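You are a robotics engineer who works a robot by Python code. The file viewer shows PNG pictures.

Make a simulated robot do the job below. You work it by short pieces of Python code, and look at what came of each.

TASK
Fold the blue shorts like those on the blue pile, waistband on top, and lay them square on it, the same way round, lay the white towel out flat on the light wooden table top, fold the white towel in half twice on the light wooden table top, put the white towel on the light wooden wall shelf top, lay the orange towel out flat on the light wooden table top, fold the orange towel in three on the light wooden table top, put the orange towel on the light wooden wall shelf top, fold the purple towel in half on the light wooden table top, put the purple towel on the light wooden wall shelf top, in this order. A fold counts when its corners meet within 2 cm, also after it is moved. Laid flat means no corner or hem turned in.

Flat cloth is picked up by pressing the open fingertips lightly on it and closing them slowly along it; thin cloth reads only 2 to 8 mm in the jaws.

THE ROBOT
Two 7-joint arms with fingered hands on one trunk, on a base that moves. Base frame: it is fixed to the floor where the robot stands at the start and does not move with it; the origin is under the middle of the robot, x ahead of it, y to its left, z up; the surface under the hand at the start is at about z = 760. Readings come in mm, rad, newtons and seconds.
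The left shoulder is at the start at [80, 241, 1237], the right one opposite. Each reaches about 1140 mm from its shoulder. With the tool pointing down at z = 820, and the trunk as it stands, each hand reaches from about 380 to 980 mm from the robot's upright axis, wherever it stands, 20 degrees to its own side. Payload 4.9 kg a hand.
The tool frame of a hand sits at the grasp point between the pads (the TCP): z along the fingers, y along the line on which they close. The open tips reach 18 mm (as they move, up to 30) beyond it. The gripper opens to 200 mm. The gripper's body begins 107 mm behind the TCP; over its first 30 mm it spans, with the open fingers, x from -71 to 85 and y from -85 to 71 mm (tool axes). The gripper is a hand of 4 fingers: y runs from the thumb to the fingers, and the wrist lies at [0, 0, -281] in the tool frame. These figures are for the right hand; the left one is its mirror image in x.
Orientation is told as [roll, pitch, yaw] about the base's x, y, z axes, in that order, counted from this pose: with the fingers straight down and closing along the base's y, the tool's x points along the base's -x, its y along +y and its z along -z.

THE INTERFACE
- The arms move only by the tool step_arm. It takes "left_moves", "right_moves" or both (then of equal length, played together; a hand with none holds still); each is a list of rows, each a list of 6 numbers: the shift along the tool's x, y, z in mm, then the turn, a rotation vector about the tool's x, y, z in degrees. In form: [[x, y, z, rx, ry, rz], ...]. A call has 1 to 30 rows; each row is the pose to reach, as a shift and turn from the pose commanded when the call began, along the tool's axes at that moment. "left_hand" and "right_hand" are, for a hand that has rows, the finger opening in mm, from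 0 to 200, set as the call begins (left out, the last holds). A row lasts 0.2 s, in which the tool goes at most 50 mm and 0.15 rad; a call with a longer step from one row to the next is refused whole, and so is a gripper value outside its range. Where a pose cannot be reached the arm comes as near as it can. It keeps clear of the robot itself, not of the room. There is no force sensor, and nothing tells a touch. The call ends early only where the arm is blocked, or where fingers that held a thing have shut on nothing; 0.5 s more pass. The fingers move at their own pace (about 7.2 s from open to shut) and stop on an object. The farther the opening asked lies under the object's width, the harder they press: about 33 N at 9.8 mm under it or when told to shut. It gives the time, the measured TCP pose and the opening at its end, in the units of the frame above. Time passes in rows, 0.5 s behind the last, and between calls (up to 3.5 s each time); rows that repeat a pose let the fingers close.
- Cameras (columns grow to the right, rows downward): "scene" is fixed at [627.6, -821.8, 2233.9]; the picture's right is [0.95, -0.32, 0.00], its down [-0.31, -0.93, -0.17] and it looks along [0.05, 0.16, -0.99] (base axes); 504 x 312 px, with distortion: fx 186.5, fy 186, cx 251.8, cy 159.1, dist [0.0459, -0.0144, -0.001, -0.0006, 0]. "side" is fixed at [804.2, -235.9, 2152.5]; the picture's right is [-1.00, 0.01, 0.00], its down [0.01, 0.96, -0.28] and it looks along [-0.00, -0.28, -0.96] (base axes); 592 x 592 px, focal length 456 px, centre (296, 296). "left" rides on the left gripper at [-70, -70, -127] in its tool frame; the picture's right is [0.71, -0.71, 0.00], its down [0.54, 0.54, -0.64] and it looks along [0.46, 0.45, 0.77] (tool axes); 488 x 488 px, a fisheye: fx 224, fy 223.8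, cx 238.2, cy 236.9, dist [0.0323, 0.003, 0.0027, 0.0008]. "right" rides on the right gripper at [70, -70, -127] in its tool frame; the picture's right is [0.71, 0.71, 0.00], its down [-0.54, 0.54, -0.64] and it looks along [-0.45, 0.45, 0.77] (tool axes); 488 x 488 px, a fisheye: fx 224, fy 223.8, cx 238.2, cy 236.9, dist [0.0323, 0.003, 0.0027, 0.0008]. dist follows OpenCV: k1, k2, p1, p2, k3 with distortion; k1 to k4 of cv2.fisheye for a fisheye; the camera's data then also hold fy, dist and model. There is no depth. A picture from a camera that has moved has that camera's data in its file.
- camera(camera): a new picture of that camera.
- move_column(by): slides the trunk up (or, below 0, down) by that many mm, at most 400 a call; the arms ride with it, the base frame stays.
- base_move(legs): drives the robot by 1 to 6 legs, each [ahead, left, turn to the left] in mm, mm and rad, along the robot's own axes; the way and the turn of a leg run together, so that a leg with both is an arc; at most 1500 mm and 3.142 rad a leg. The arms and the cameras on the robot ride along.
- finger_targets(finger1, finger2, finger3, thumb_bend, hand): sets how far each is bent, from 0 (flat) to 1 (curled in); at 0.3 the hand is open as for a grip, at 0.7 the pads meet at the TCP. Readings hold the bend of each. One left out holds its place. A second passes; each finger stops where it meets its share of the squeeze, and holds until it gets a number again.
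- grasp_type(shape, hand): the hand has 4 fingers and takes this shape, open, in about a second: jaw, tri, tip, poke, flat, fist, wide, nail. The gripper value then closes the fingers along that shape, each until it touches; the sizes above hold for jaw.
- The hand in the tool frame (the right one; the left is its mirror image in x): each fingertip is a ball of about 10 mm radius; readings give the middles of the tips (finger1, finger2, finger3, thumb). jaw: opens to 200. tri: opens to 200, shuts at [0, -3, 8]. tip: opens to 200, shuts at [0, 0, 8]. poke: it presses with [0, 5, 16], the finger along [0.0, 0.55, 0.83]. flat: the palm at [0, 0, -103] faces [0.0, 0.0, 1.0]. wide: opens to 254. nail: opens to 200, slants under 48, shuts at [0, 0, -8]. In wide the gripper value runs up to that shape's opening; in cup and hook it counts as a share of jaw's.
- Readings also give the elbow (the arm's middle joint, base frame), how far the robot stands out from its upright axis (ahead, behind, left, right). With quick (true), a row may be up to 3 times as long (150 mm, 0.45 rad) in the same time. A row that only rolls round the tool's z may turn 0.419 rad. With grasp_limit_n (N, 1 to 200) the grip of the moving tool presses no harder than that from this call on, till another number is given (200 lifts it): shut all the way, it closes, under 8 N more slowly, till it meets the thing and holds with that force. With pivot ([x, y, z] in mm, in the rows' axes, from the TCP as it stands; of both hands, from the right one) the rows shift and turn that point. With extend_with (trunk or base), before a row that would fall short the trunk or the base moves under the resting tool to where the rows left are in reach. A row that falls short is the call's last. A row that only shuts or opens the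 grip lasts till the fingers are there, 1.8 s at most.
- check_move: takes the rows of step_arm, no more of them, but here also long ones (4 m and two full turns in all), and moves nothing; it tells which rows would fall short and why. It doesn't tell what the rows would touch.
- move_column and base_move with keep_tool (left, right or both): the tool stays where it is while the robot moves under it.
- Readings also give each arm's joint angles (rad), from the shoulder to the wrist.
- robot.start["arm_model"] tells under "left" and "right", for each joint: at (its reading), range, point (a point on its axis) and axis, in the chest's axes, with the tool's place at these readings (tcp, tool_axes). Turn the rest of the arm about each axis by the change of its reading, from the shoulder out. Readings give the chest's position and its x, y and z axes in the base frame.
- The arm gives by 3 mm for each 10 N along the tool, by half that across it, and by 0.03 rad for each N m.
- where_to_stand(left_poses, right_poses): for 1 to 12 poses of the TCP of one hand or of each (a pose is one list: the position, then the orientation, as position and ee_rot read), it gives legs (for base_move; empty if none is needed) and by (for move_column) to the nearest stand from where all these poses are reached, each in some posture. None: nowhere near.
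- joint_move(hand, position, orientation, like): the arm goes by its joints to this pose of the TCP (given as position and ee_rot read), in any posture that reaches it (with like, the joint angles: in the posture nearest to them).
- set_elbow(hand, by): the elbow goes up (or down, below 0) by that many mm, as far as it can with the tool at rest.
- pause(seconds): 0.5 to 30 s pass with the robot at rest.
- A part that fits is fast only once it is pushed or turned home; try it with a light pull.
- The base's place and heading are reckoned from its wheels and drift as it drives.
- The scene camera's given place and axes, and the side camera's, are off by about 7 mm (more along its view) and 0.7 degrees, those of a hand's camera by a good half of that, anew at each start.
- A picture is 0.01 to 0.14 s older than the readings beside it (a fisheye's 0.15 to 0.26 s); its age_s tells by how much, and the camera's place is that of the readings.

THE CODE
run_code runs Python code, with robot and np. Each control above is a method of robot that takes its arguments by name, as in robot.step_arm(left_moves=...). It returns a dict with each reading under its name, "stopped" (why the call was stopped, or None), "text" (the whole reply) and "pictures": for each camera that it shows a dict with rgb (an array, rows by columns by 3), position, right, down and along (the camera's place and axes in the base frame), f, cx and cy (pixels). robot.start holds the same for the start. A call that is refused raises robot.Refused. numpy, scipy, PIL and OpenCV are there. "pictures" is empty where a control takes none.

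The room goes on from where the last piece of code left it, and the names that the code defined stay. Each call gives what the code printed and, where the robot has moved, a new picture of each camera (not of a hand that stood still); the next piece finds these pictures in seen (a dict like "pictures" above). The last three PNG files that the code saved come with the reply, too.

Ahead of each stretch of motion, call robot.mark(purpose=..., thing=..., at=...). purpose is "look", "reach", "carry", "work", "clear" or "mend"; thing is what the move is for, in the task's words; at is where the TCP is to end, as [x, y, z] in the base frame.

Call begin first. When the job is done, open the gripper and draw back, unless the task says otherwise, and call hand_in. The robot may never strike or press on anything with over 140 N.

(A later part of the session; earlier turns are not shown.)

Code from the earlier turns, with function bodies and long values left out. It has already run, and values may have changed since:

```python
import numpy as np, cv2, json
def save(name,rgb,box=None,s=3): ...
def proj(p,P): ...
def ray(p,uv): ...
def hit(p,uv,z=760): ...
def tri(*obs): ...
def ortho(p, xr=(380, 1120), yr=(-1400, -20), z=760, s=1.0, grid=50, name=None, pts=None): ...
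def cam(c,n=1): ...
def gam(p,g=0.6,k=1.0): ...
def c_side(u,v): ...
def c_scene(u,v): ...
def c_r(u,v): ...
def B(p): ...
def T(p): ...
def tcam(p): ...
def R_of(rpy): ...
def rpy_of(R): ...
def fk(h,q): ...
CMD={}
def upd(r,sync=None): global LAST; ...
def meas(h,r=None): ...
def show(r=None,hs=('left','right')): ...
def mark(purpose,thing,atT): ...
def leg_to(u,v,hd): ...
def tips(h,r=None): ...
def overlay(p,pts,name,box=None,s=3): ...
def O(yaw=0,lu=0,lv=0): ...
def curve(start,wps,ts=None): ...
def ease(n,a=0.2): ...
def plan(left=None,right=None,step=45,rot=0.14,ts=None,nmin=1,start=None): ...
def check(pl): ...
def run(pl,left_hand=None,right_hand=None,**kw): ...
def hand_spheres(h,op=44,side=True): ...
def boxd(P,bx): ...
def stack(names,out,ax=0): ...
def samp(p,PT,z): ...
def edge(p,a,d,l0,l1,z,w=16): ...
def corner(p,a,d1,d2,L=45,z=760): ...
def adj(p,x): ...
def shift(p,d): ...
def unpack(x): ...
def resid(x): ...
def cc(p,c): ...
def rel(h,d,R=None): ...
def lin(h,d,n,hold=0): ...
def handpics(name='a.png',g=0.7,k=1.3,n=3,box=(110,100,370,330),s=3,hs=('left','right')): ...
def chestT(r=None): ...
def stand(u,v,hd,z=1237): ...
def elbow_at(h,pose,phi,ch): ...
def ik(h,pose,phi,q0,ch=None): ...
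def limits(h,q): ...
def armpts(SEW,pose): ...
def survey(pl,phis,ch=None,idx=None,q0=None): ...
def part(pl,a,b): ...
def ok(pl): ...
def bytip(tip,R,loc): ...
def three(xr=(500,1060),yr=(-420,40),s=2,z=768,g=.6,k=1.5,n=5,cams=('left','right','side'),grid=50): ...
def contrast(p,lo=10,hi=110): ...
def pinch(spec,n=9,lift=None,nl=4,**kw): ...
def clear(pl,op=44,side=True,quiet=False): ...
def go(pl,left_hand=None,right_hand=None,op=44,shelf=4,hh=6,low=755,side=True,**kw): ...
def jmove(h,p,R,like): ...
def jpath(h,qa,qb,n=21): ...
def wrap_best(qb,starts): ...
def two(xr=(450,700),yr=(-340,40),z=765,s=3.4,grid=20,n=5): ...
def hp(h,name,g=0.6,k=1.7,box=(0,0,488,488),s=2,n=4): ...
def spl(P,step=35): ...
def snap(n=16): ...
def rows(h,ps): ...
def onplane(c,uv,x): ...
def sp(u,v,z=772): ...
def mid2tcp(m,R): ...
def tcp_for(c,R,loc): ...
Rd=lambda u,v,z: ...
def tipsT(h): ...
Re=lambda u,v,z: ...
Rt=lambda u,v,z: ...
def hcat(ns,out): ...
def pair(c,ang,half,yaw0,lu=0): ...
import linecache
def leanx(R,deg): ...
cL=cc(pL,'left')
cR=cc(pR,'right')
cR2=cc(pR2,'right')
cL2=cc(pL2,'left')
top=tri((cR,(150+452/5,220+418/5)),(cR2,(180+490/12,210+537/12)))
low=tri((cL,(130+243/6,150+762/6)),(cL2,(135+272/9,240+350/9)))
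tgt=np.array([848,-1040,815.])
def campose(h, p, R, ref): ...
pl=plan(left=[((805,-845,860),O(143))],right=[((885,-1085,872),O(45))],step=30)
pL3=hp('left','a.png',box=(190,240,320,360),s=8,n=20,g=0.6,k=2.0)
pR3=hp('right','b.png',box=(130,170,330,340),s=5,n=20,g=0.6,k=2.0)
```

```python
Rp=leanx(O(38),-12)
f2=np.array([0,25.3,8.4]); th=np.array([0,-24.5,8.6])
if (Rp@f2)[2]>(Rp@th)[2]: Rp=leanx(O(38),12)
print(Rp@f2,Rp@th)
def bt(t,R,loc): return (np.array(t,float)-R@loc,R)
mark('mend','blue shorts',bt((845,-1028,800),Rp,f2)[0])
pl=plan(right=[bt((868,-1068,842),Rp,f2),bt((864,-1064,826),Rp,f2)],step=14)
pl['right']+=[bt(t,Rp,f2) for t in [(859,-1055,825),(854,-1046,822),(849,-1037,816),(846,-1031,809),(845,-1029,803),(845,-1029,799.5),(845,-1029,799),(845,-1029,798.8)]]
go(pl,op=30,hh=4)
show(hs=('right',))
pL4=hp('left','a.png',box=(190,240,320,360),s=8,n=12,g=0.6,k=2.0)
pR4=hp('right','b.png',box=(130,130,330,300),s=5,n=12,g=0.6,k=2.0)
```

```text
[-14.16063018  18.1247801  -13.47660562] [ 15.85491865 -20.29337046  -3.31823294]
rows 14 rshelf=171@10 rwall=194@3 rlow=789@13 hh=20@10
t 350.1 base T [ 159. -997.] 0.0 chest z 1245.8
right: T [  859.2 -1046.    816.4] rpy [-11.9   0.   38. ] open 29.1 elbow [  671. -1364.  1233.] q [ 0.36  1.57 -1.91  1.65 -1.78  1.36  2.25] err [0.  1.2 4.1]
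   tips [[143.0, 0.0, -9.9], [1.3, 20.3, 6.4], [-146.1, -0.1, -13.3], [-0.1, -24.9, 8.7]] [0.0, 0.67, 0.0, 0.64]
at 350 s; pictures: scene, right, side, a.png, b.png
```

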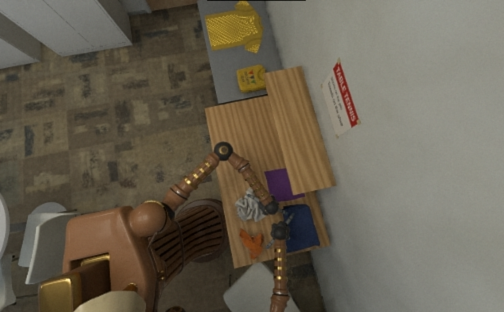

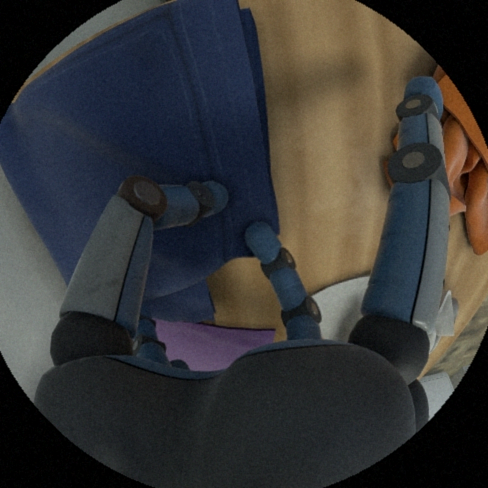

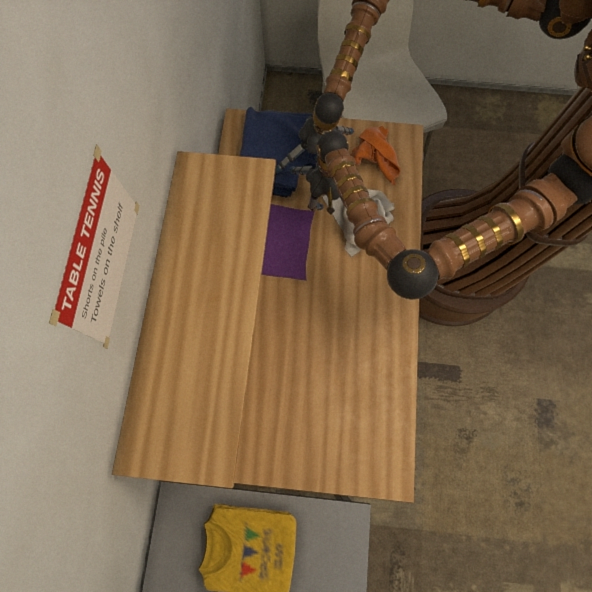

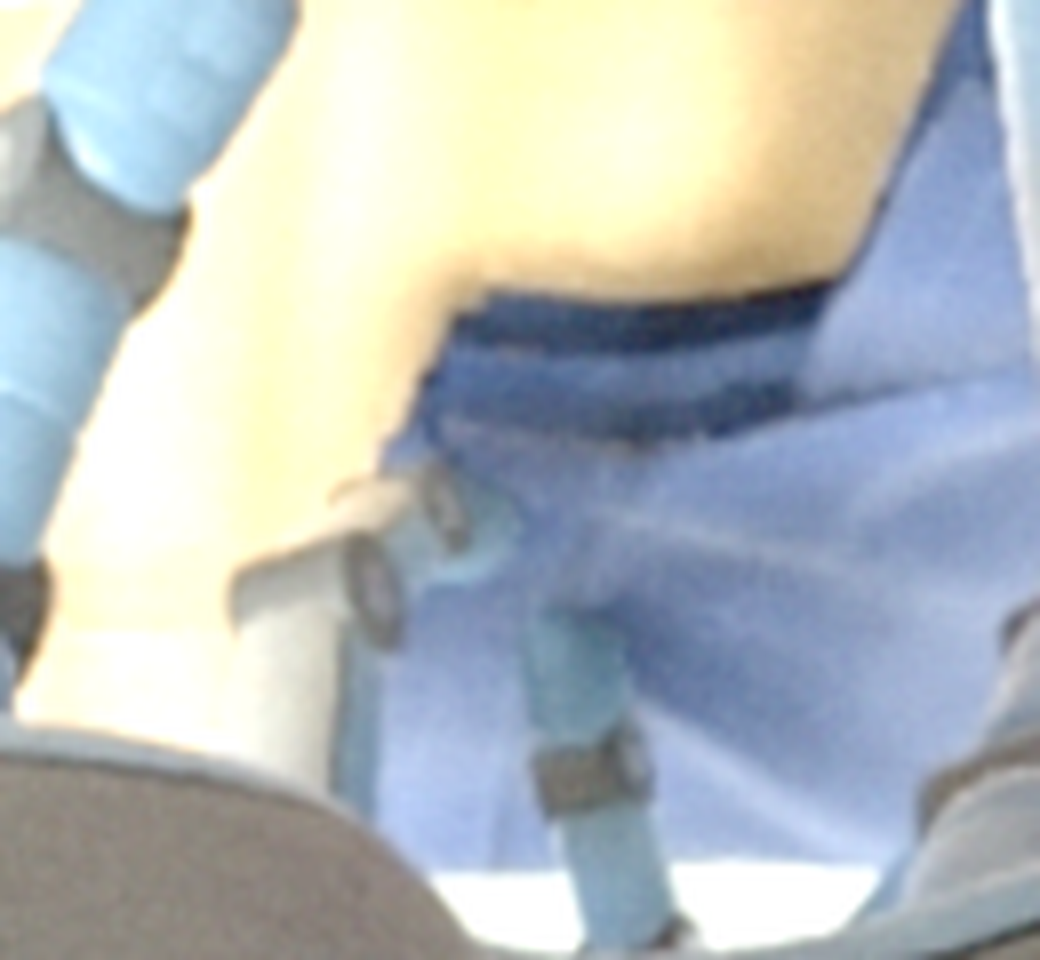

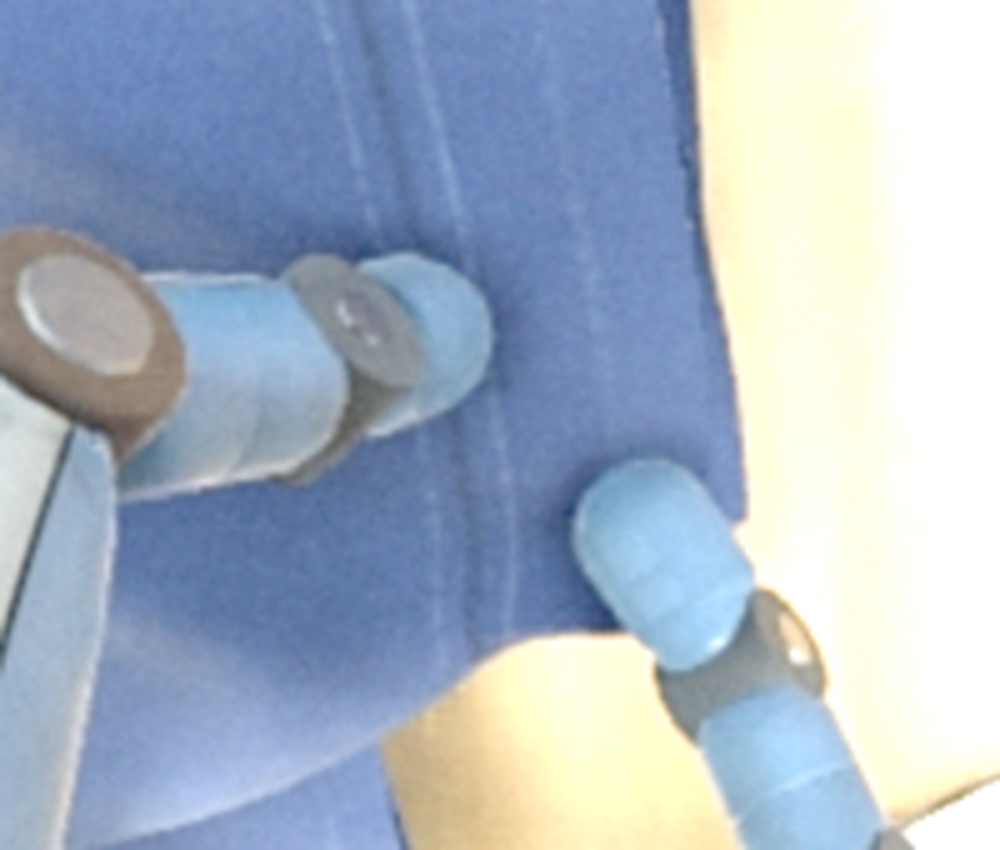

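```python
p,R=CMD['right']
mark('clear','blue shorts',p+[-5,22,50])
pl={'right':[(p+np.array(d,float),R) for d in [(0,0,5),(0,0,14),(0,2,28),(-2,12,42),(-5,22,50)]]}
go(pl,op=30,hh=0)
show(hs=('right',))
pL5=hp('left','a.png',box=(190,240,320,360),s=8,n=16,g=0.6,k=2.0)
pR5=hp('right','b.png',box=(130,130,330,300),s=5,n=16,g=0.6,k=2.0)
cR5=cc(pR5,'right'); cL5=cc(pL5,'left')
```

```text
rows 5 rshelf=158@4 rwall=217@0 rlow=794@0 hh=18@4
t 352.1 base T [ 159. -997.] 0.0 chest z 1245.7
right: T [  855.  -1026.3   861.7] rpy [-12.1   0.   37.9] open 29.4 elbow [  674. -1353.  1258.] q [ 0.34  1.62 -1.86  1.67 -1.72  1.41  2.27] err [ 0.8 -1.2 -0.6]
   tips [[143.2, -0.2, -10.6], [0.0, 24.7, 7.6], [-146.1, -0.1, -13.3], [-0.6, -25.3, 8.7]] [0.0, 0.64, 0.0, 0.64]
at 352 s; pictures: scene, right, side, a.png, b.png
```

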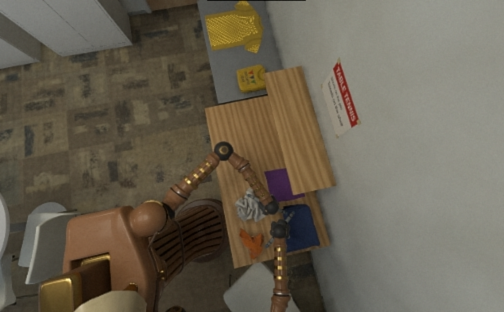

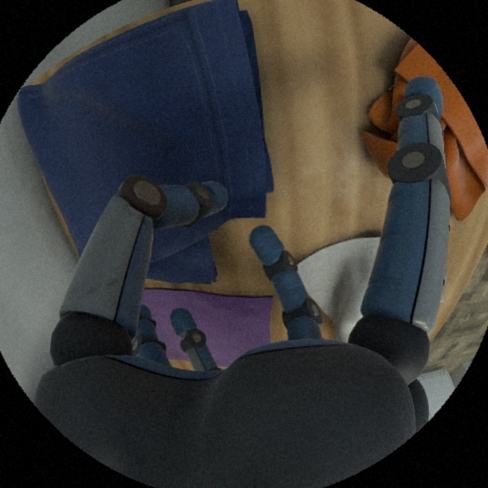

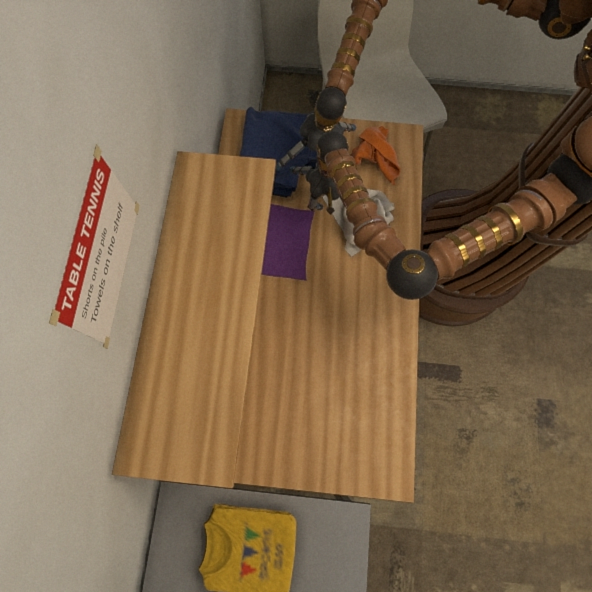

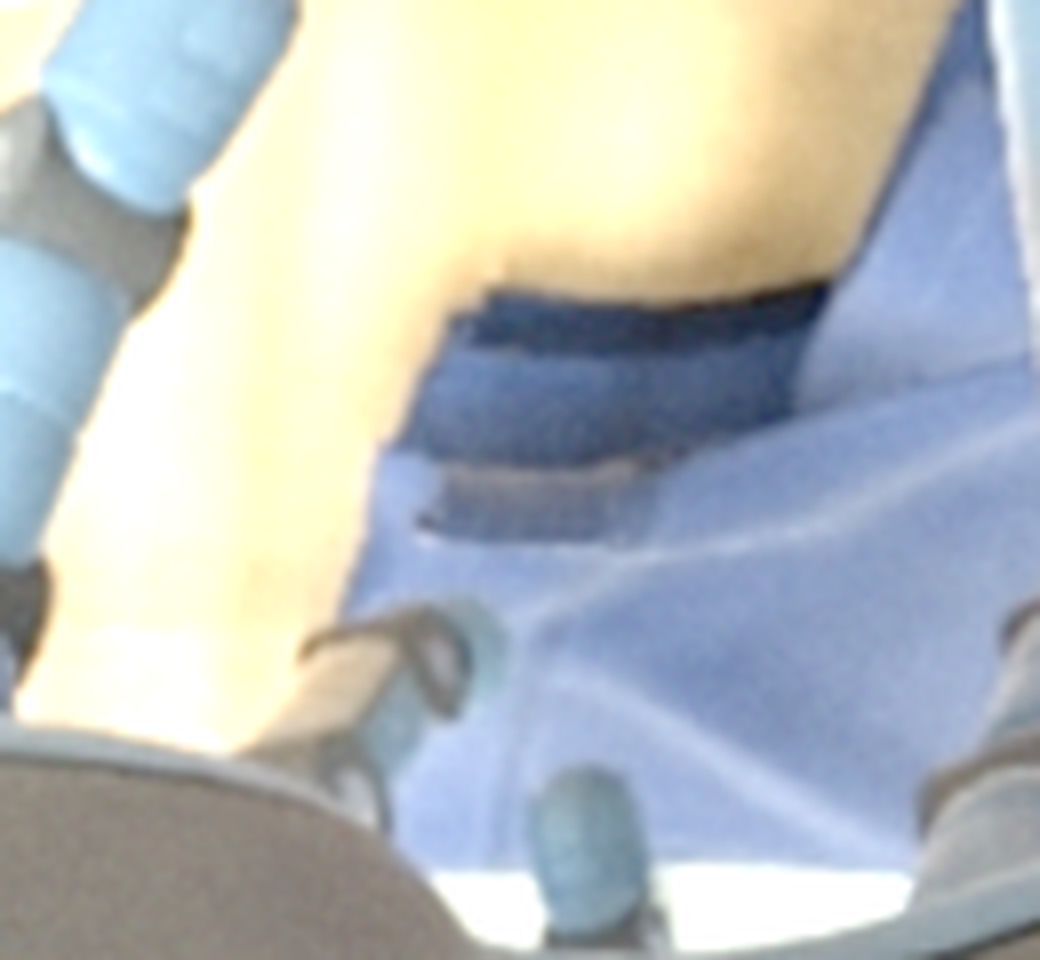

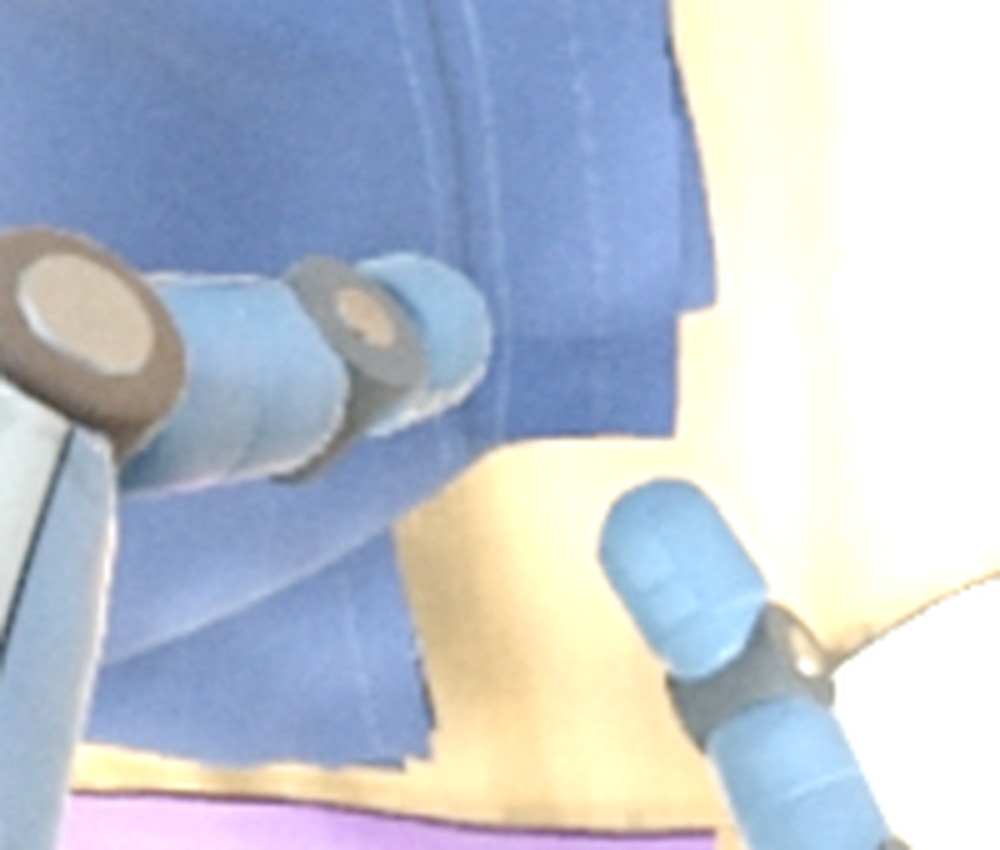

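```python
top=tri((cL5,(190+418/8,240+527/8)),(cR5,(130+675/5,130+437/5))); print('top',top)
low=tri((cL5,(190+388/8,240+450/8)),(cR5,(130+718/5,130+303/5))); print('low',low)
d=top[0]-low[0]; print(d,np.linalg.norm(d),np.linalg.norm(d[:2]))
for z in (793,798): print(hit(cR5,(130+432/5,130+755/5),z),hit(cR5,(130+405/5,130+770/5),z))
```

```text
top (array([  836.56083972, -1011.77277881,   821.82501115]), [1.5071528305974702, 1.5071528305973583])
low (array([  830.95175201, -1026.47632516,   795.47030922]), [1.0093462020354769, 1.009346202035884])
[ 5.60908771 14.70354635 26.35470193] 30.69570742119578 15.73709439922823
[ 906.62344051 -909.54592694  793.        ] [ 915.00484371 -903.92771397  793.        ]
[ 904.64638404 -914.16261549  798.        ] [ 912.82302875 -908.68165601  798.        ]
at 352 s; pictures: none, as the robot has not moved
```

```python
print('S now',tri((cL5,(190+625/8,240+555/8)),(cR5,(130+497/5,130+447/5))))
Rq=O(16)
c=np.array([850,-1040,0.])
mark('mend','blue shorts',c+[0,0,812])
pl=plan(right=[(c+[0,-2,846],Rq)],step=12)
pl['right']+=[(c+[0,dv,z],Rq) for dv,z in [(-1.5,834),(-1,823),(0,815),(0,811),(0,809),(0,808)]]
go(pl,op=30,hh=4)
show(hs=('right',))
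upd(robot.pause(seconds=6))
pL6=hp('left','a.png',box=(190,240,320,360),s=8,n=12,g=0.6,k=2.0)
pR6=hp('right','b.png',box=(130,130,330,300),s=5,n=12,g=0.6,k=2.0)
p,R=CMD['right']
mark('clear','blue shorts',p+[0,10,52])
pl={'right':[(p+np.array(d,float),R) for d in [(0,0,5),(0,0,14),(0,0,28),(0,4,43),(0,10,52)]]}
go(pl,op=30,hh=0)
show(hs=('right',))
pL7=hp('left','b.png',box=(190,240,320,360),s=8,n=16,g=0.6,k=2.0)
pR7=hp('right','c.png',box=(130,130,330,300),s=5,n=16,g=0.6,k=2.0)
cR7=cc(pR7,'right'); cL7=cc(pL7,'left')
```

```text
S now (array([  870.77401603, -1011.99215941,   824.79533386]), [1.4756978211319027, 1.4756978211316758])
rows 10 rshelf=162@0 rwall=200@9 rlow=790@9 hh=27@0
t 354.6 base T [ 159. -997.] 0.0 chest z 1245.9
right: T [  851.1 -1042.3   814.5] rpy [-0.6  0.  15.7] open 31.4 elbow [  659. -1394.  1207.] q [ 0.44  1.51 -1.83  1.61 -1.66  1.32  2.49] err [ 1.1 -2.3  6.5]
   tips [[143.2, -0.2, -10.6], [0.0, 24.7, 7.6], [-146.1, -0.1, -13.3], [-0.3, -23.6, 7.0]] [0.0, 0.64, 0.0, 0.63]
rows 5 rshelf=178@4 rwall=200@4 rlow=795@0 hh=47@4
t 362.1 base T [ 159. -997.] 0.0 chest z 1245.7
right: T [  851.  -1031.4   859.4] rpy [-0.2  0.1 15.9] open 29.1 elbow [  661. -1393.  1231.] q [ 0.44  1.56 -1.78  1.64 -1.6   1.36  2.5 ] err [ 1.  -1.4 -0.6]
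   tips [[143.2, -0.2, -10.6], [-0.7, 25.5, 9.4], [-146.1, -0.1, -13.3], [-0.3, -25.5, 7.1]] [0.0, 0.64, 0.0, 0.64]
at 362 s; pictures: scene, right, side, a.png, b.png, c.png
```

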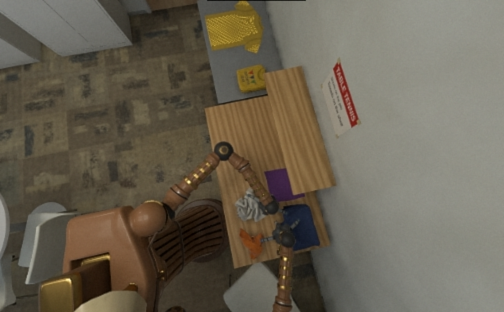

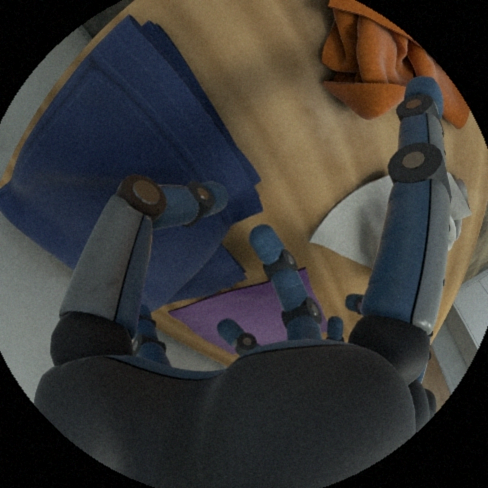

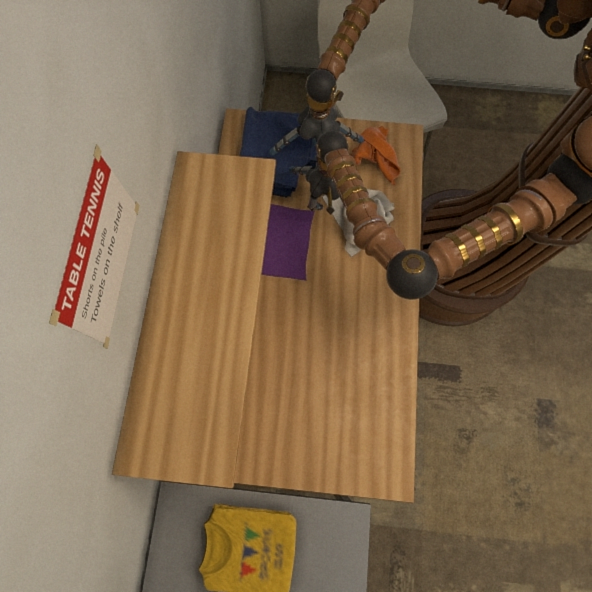

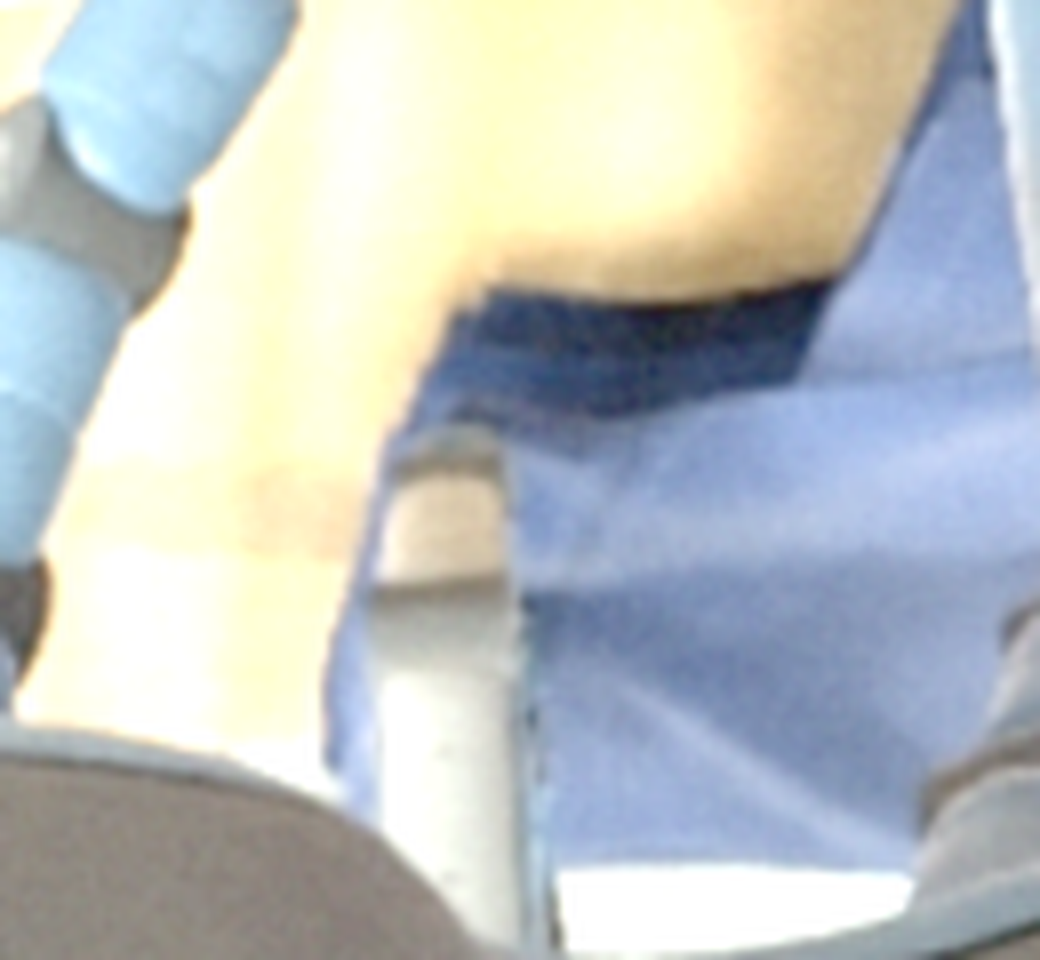

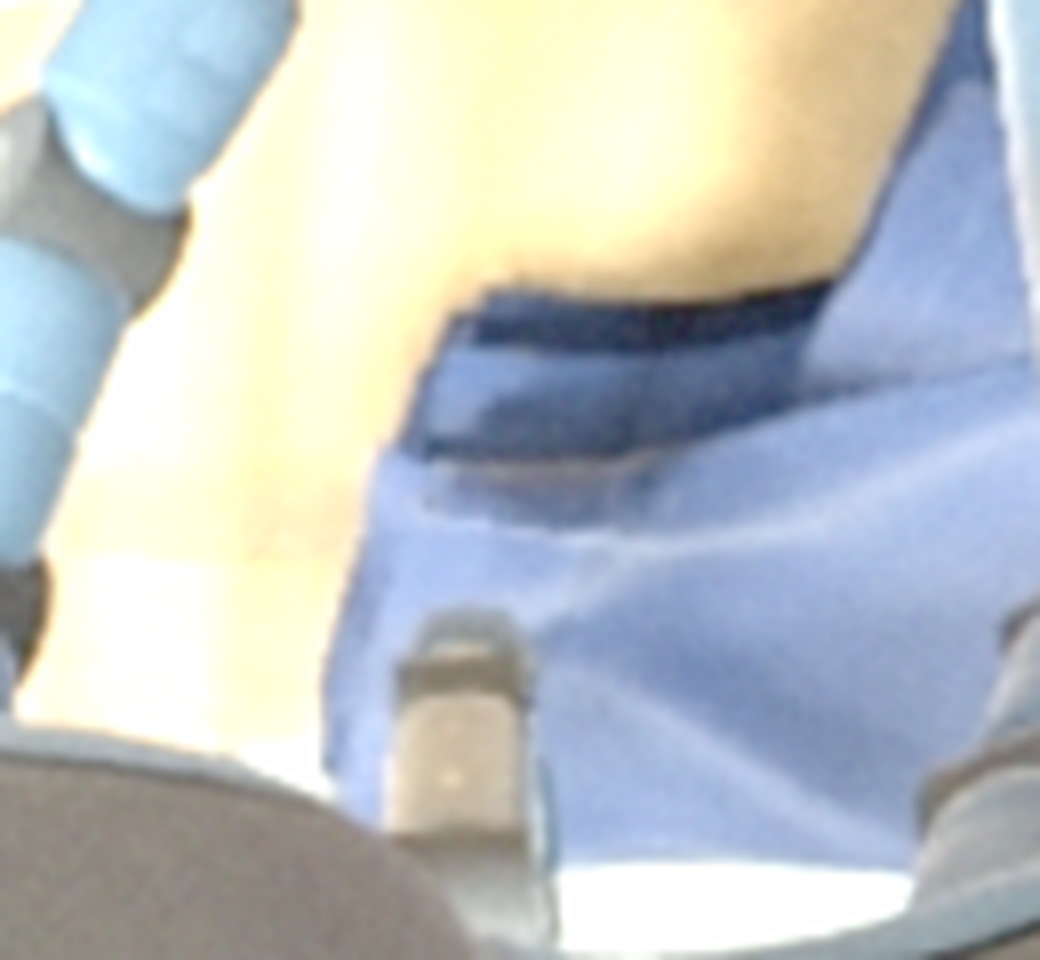

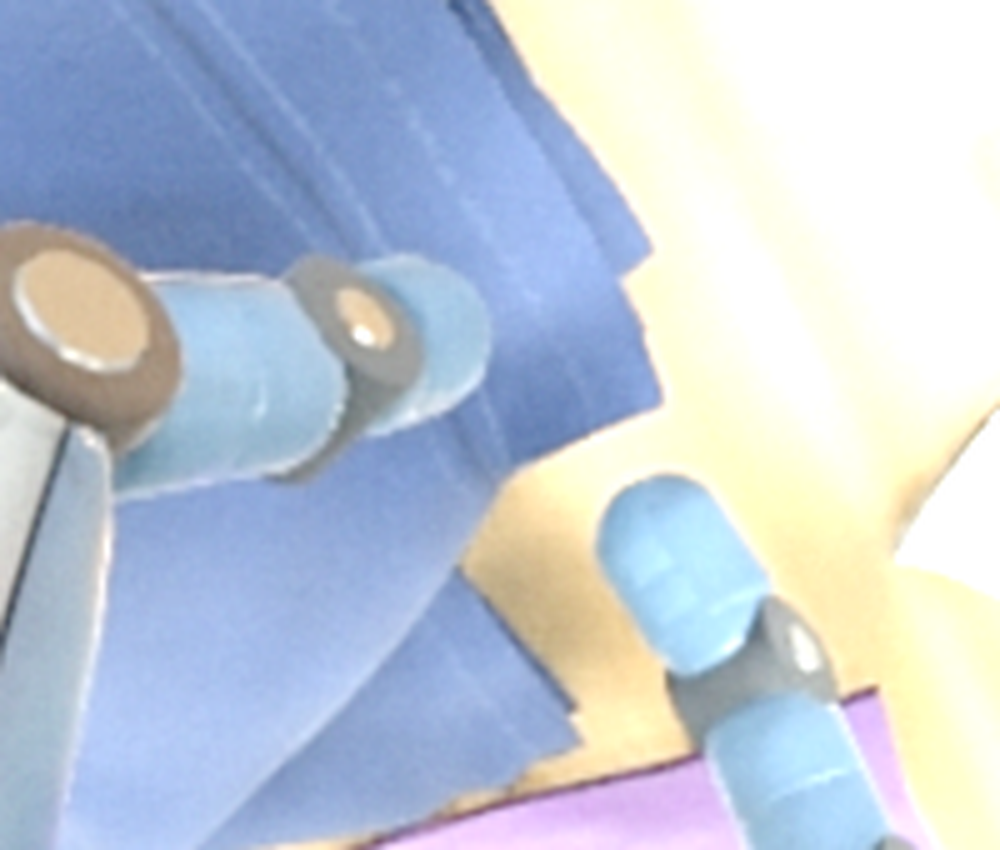

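```python
top=tri((cL7,(190+425/8,240+507/8)),(cR7,(130+665/5,130+403/5))); print('top',top)
low=tri((cL7,(190+384/8,240+448/8)),(cR7,(130+654/5,130+250/5))); print('low',low)
d=top[0]-low[0]; print(d,np.linalg.norm(d),np.linalg.norm(d[:2]))
print('low all',tri((cL7,(190+384/8,240+448/8)),(cR7,(130+654/5,130+250/5)),(cR5,(130+718/5,130+303/5)),(cL,(130+243/6,150+762/6)),(cL2,(135+272/9,240+350/9))))
ortho(gam(cR7,.6,2.0),xr=(800,1130),yr=(-1250,-880),z=803,s=2.7,grid=50,name='a.png')
ortho(gam(cR5,.6,2.0),xr=(800,1130),yr=(-1250,-880),z=803,s=2.7,grid=50,name='b.png')
```

```text
top (array([  837.03317076, -1008.41522404,   820.0750178 ]), [1.2728976509709988, 1.2728976509711263])
low (array([  830.51822748, -1024.7024748 ,   796.43696833]), [0.4090345175575449, 0.4090345175575534])
[ 6.51494329 16.28725076 23.63804946] 29.4359712936491 17.541921887947613
low all (array([  832.01343911, -1027.14554996,   795.6211825 ]), [1.0442937904357346, 3.171507695151247, 2.121932876599877, 4.557056021912326, 1.863231930115063])
at 362 s; pictures: a.png, b.png
```

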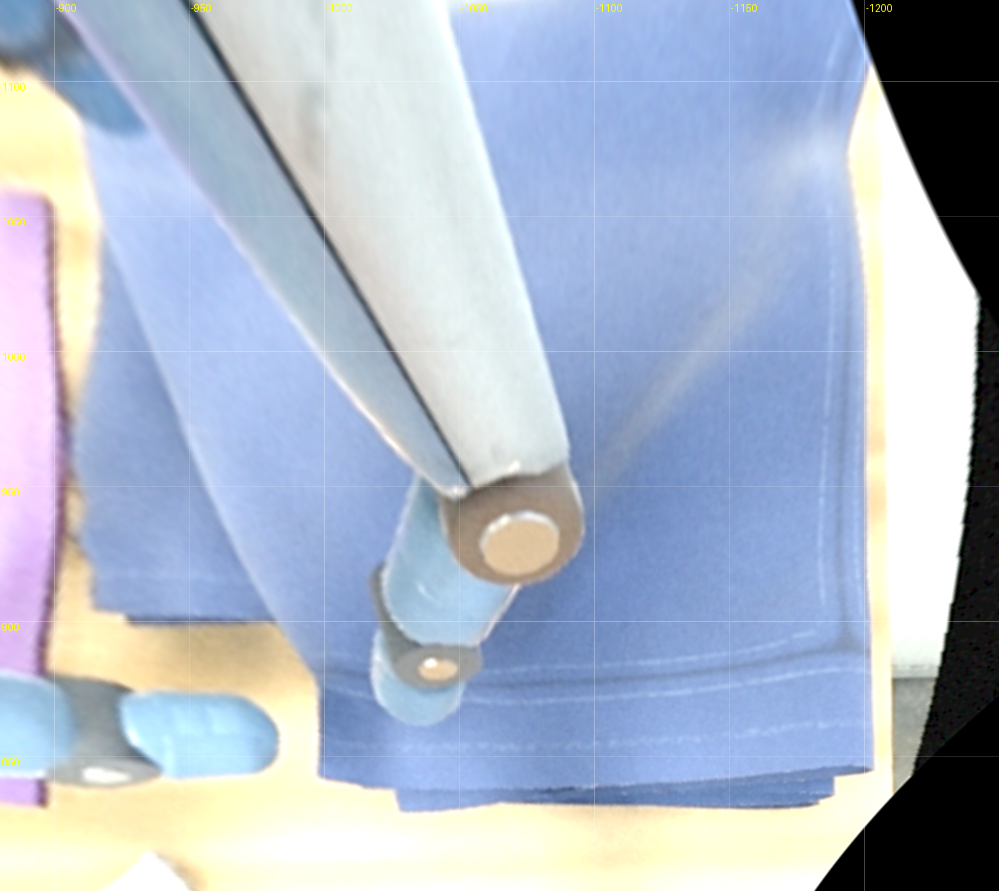

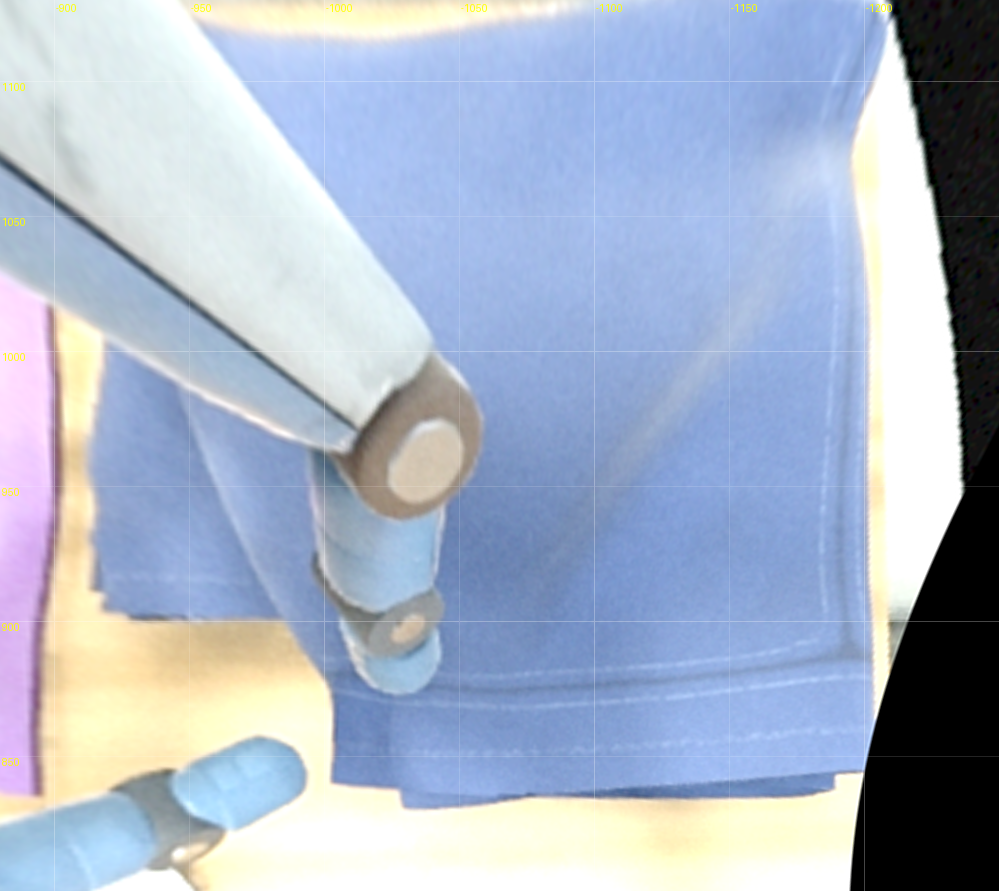

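```python
names=[k for k in linecache.cache if k.startswith('code')]
names=sorted(names,key=lambda s:int(s[4:]) if s[4:].isdigit() else -1)
TH_=np.array([0.3,-28,8.])
RLp=leanx(O(220),28)
if (RLp@TH_)[2]>(RLp@np.array([0,28,8.]))[2]: RLp=leanx(O(220),-28)
print(RLp[:,2],RLp[:,1])
RRd=O(90,0,-14); F3=np.array((-146,0,-13.))
Rd=lambda u,v,z: bt((u,v,z),RRd,F3)
Lt=lambda u,v,z: bt((u,v,z),RLp,TH_)
mark('mend','blue shorts',Lt(814,-1003,809)[0])
pl=plan(left=[((800,-880,880),leanx(O(170),8*np.sign(RLp[0,2]*leanx(O(220),28)[0,2]))),(Lt(790,-965,845)[0],leanx(O(210),22*np.sign(RLp[0,2]*leanx(O(220),28)[0,2]))),Lt(812,-1001,810)],
        right=[((852,-1140,885),O(42,0,-3)),((852,-1270,885),O(76,0,-10)),Rd(851,-1168,832)],step=36)
go(pl,left_hand=36,op=36,hh=8)
show(hs=('left','right'))
pL8=hp('left','a.png',box=(130,130,350,330),s=5,n=12,g=0.6,k=2.0); cL8=cc(pL8,'left')
print(tipsT('left'),tipsT('right'))
```

```text
[ 0.3017705  -0.35963608 -0.88294759] [ 0.56754777 -0.6763771   0.46947156]
rows 13 lshelf=99@1 lwall=244@5 llow=801@12 rshelf=185@0 rwall=201@0 rlow=828@12 hh=56@0
t 365.9 base T [ 159. -997.] 0.0 chest z 1244.2
left: T [  826.3 -1017.5   829. ] rpy [  27.8    0.2 -140.1] open 36.5 elbow [ 598. -527. 1102.] q [ 0.67  1.26 -1.73  1.97  0.99 -1.12  0.51] err [ 1.  -0.2 -1.2]
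   tips [[-145.5, 0.6, -13.6], [0.1, 27.9, 7.6], [145.2, -0.4, -11.9], [-0.5, -27.2, 7.6]] [0.0, 0.63, 0.0, 0.63]
right: T [  851.8 -1313.7   854. ] rpy [-0.  13.8 89.9] open 29.1 elbow [  581. -1530.  1275.] q [ 0.79  1.67 -1.92  1.74 -1.68  1.4   0.97] err [ 0.8 -0.8 -0.7]
   tips [[143.2, -0.2, -10.6], [-0.7, 25.5, 9.4], [-146.1, -0.1, -13.3], [-0.3, -25.5, 7.1]] [0.0, 0.64, 0.0, 0.64]
[[  710.8 -1106.3   840.9]
 [  844.4 -1039.1   835.3]
 [  933.9  -919.9   839.8]
 [  812.8 -1002.    809.6]] [[  851.7 -1450.2   898.5]
 [  826.3 -1315.2   844.7]
 [  852.1 -1168.6   832. ]
 [  877.3 -1315.1   847. ]]
at 366 s; pictures: scene, right, left, side, a.png
```

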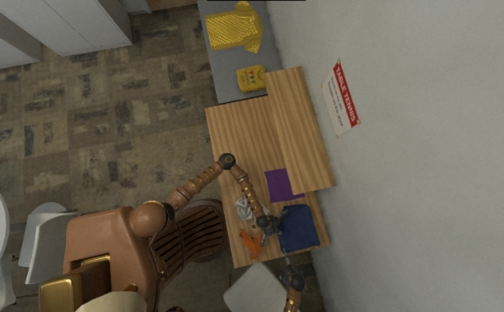

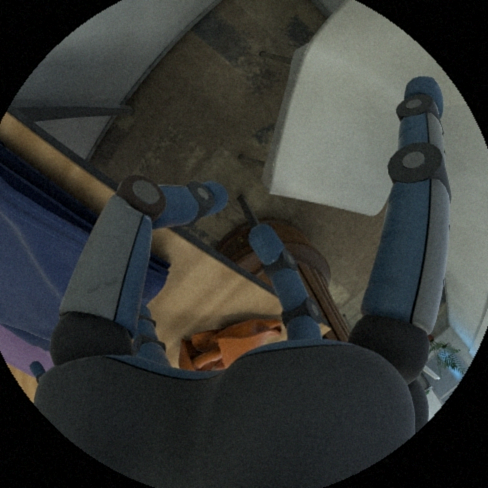

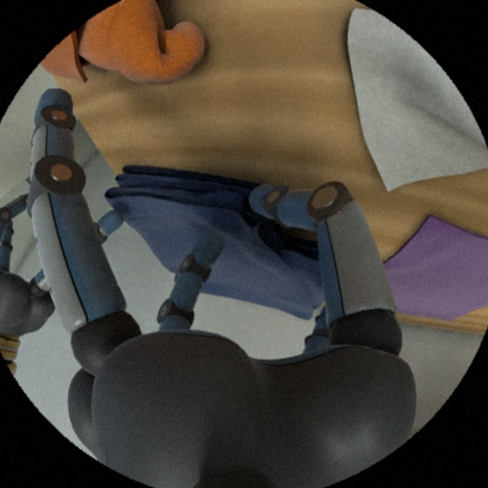

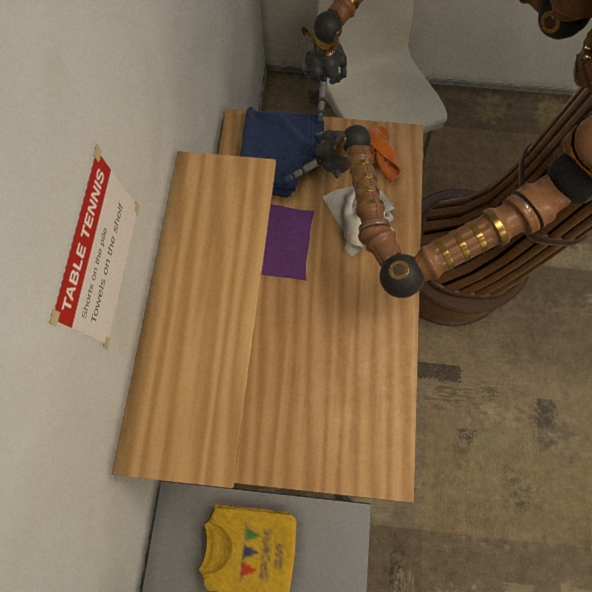

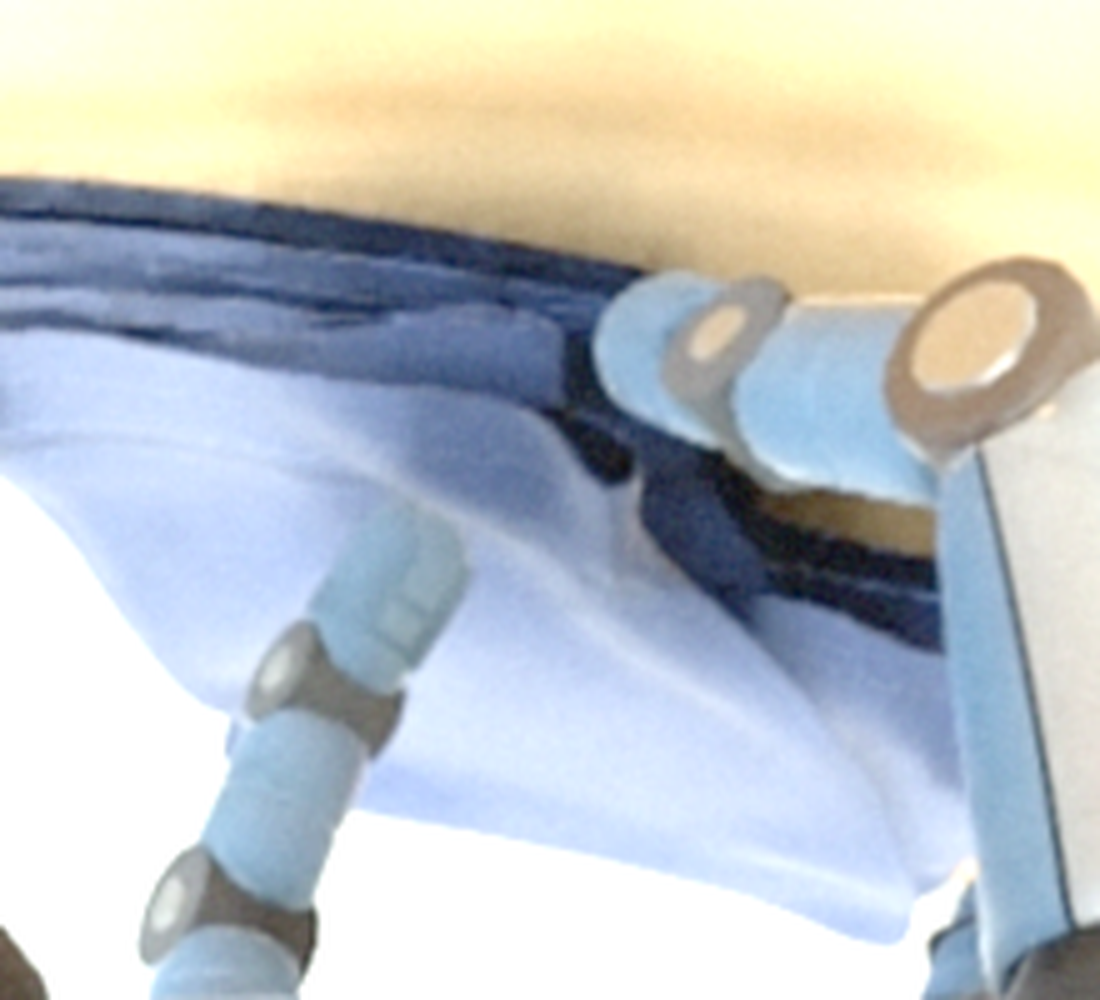

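```python
for nm,q in (('top',(837,-1008.4,820)),('low',(831.5,-1026,796)),('pin',(842,-1036,803)),('thumb',tipsT('left')[3])):
    print(nm,((proj(cL8,np.array(q,float))-[130,130])*5).round())
def gap(px):
    uv=(130+px[0]/5,130+px[1]/5); d=ray(cL8,uv); P=cL8['position']
    return [ (P+d*(u-P[0])/d[0]).round(1) for u in (832,838)]
for px in ((635,470),(605,487),(570,450),(530,410),(430,388),(300,372),(560,325),(480,305)): print(px,gap(px))
print(cL8['position'])
pp=hp('left','a.png',box=(190,170,290,270),s=10,n=20,g=0.6,k=2.2)
```

```text
top [620. 494.]
low [559. 342.]
pin [501. 401.]
thumb [669. 352.]
(635, 470) [array([  832. , -1006. ,   818.3]), array([  838. , -1007.6,   814.3])]
(605, 487) [array([  832. , -1009.6,   822.5]), array([  838. , -1011.3,   818.7])]
(570, 450) [array([  832. , -1017.1,   817. ]), array([  838. , -1019.2,   813. ])]
(530, 410) [array([  832. , -1026.1,   810.8]), array([  838. , -1028.5,   806.5])]
(430, 388) [array([  832. , -1044.6,   810. ]), array([  838. , -1047.8,   805.7])]
(300, 372) [array([  832. , -1069.7,   811.4]), array([  838. , -1073.9,   807.2])]
(560, 325) [array([  832. , -1027.2,   791.8]), array([  838. , -1029.7,   786.7])]
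(480, 305) [array([  832., -1043.,   790.]), array([  838. , -1046.1,   784.9])]
[ 689.50379934 -968.43634999  911.78271322]
at 366 s; pictures: a.png
```

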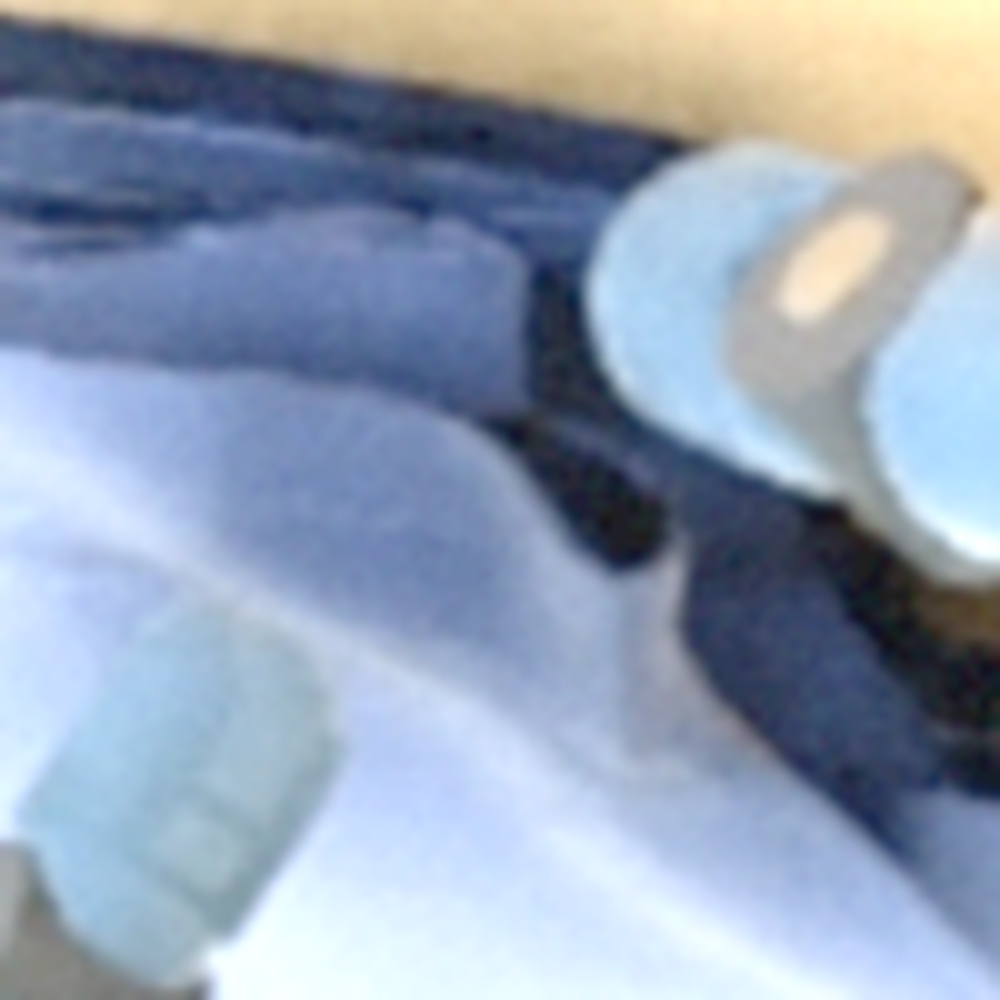

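```python
mark('mend','blue shorts',Lt(845,-1037,801)[0])
L=[Lt(*q) for q in [(820,-1003,806),(830,-1005,804.5),(840,-1008,804.5),(845,-1016,806.5),(846,-1026,808.5),(845.5,-1035,808),(845,-1037,804),(845,-1037,801.3)]]
Rr=[Rd(851,-1168,z) for z in (829,826,823,820,816,812,806,801.5)]
go({'left':L,'right':Rr},op=36,hh=8)
show(hs=('left','right')); print(tipsT('left')[3],tipsT('right')[2])
pL9=hp('left','a.png',box=(90,130,330,330),s=4,n=12,g=0.6,k=2.0); cL9=cc(pL9,'left')
S0=snap(12); ortho(contrast(S0,15,110),xr=(780,1150),yr=(-1280,-880),z=803,s=2.4,grid=20,name='b.png')
```

```text
rows 8 lshelf=159@3 lwall=223@4 llow=792@7 rshelf=387@0 rwall=257@0 rlow=798@7 hh=77@6
t 368.0 base T [ 159. -997.] 0.0 chest z 1244.7
left: T [  858.7 -1052.2   822.2] rpy [  27.7    0.3 -140. ] open 36.8 elbow [ 621. -566. 1103.] q [ 0.56  1.26 -1.7   1.83  1.01 -1.1   0.48] err [0.5 1.  0.7]
   tips [[-145.5, 0.6, -13.6], [0.1, 27.9, 7.6], [145.2, -0.4, -11.9], [0.3, -26.3, 7.0]] [0.0, 0.63, 0.0, 0.63]
right: T [  852.  -1313.7   824.8] rpy [ 0.  12.9 90. ] open 29.1 elbow [  582. -1529.  1257.] q [ 0.79  1.63 -1.95  1.72 -1.71  1.37  0.96] err [ 1.  -0.9  0.6]
   tips [[143.2, -0.2, -10.6], [-0.7, 25.5, 9.4], [-147.0, 0.6, -14.2], [-0.3, -25.5, 7.1]] [0.0, 0.64, 0.0, 0.64]
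[  846.2 -1036.6   803.8] [  851.5 -1167.3   805.8]
at 368 s; pictures: scene, right, left, side, a.png, b.png
```

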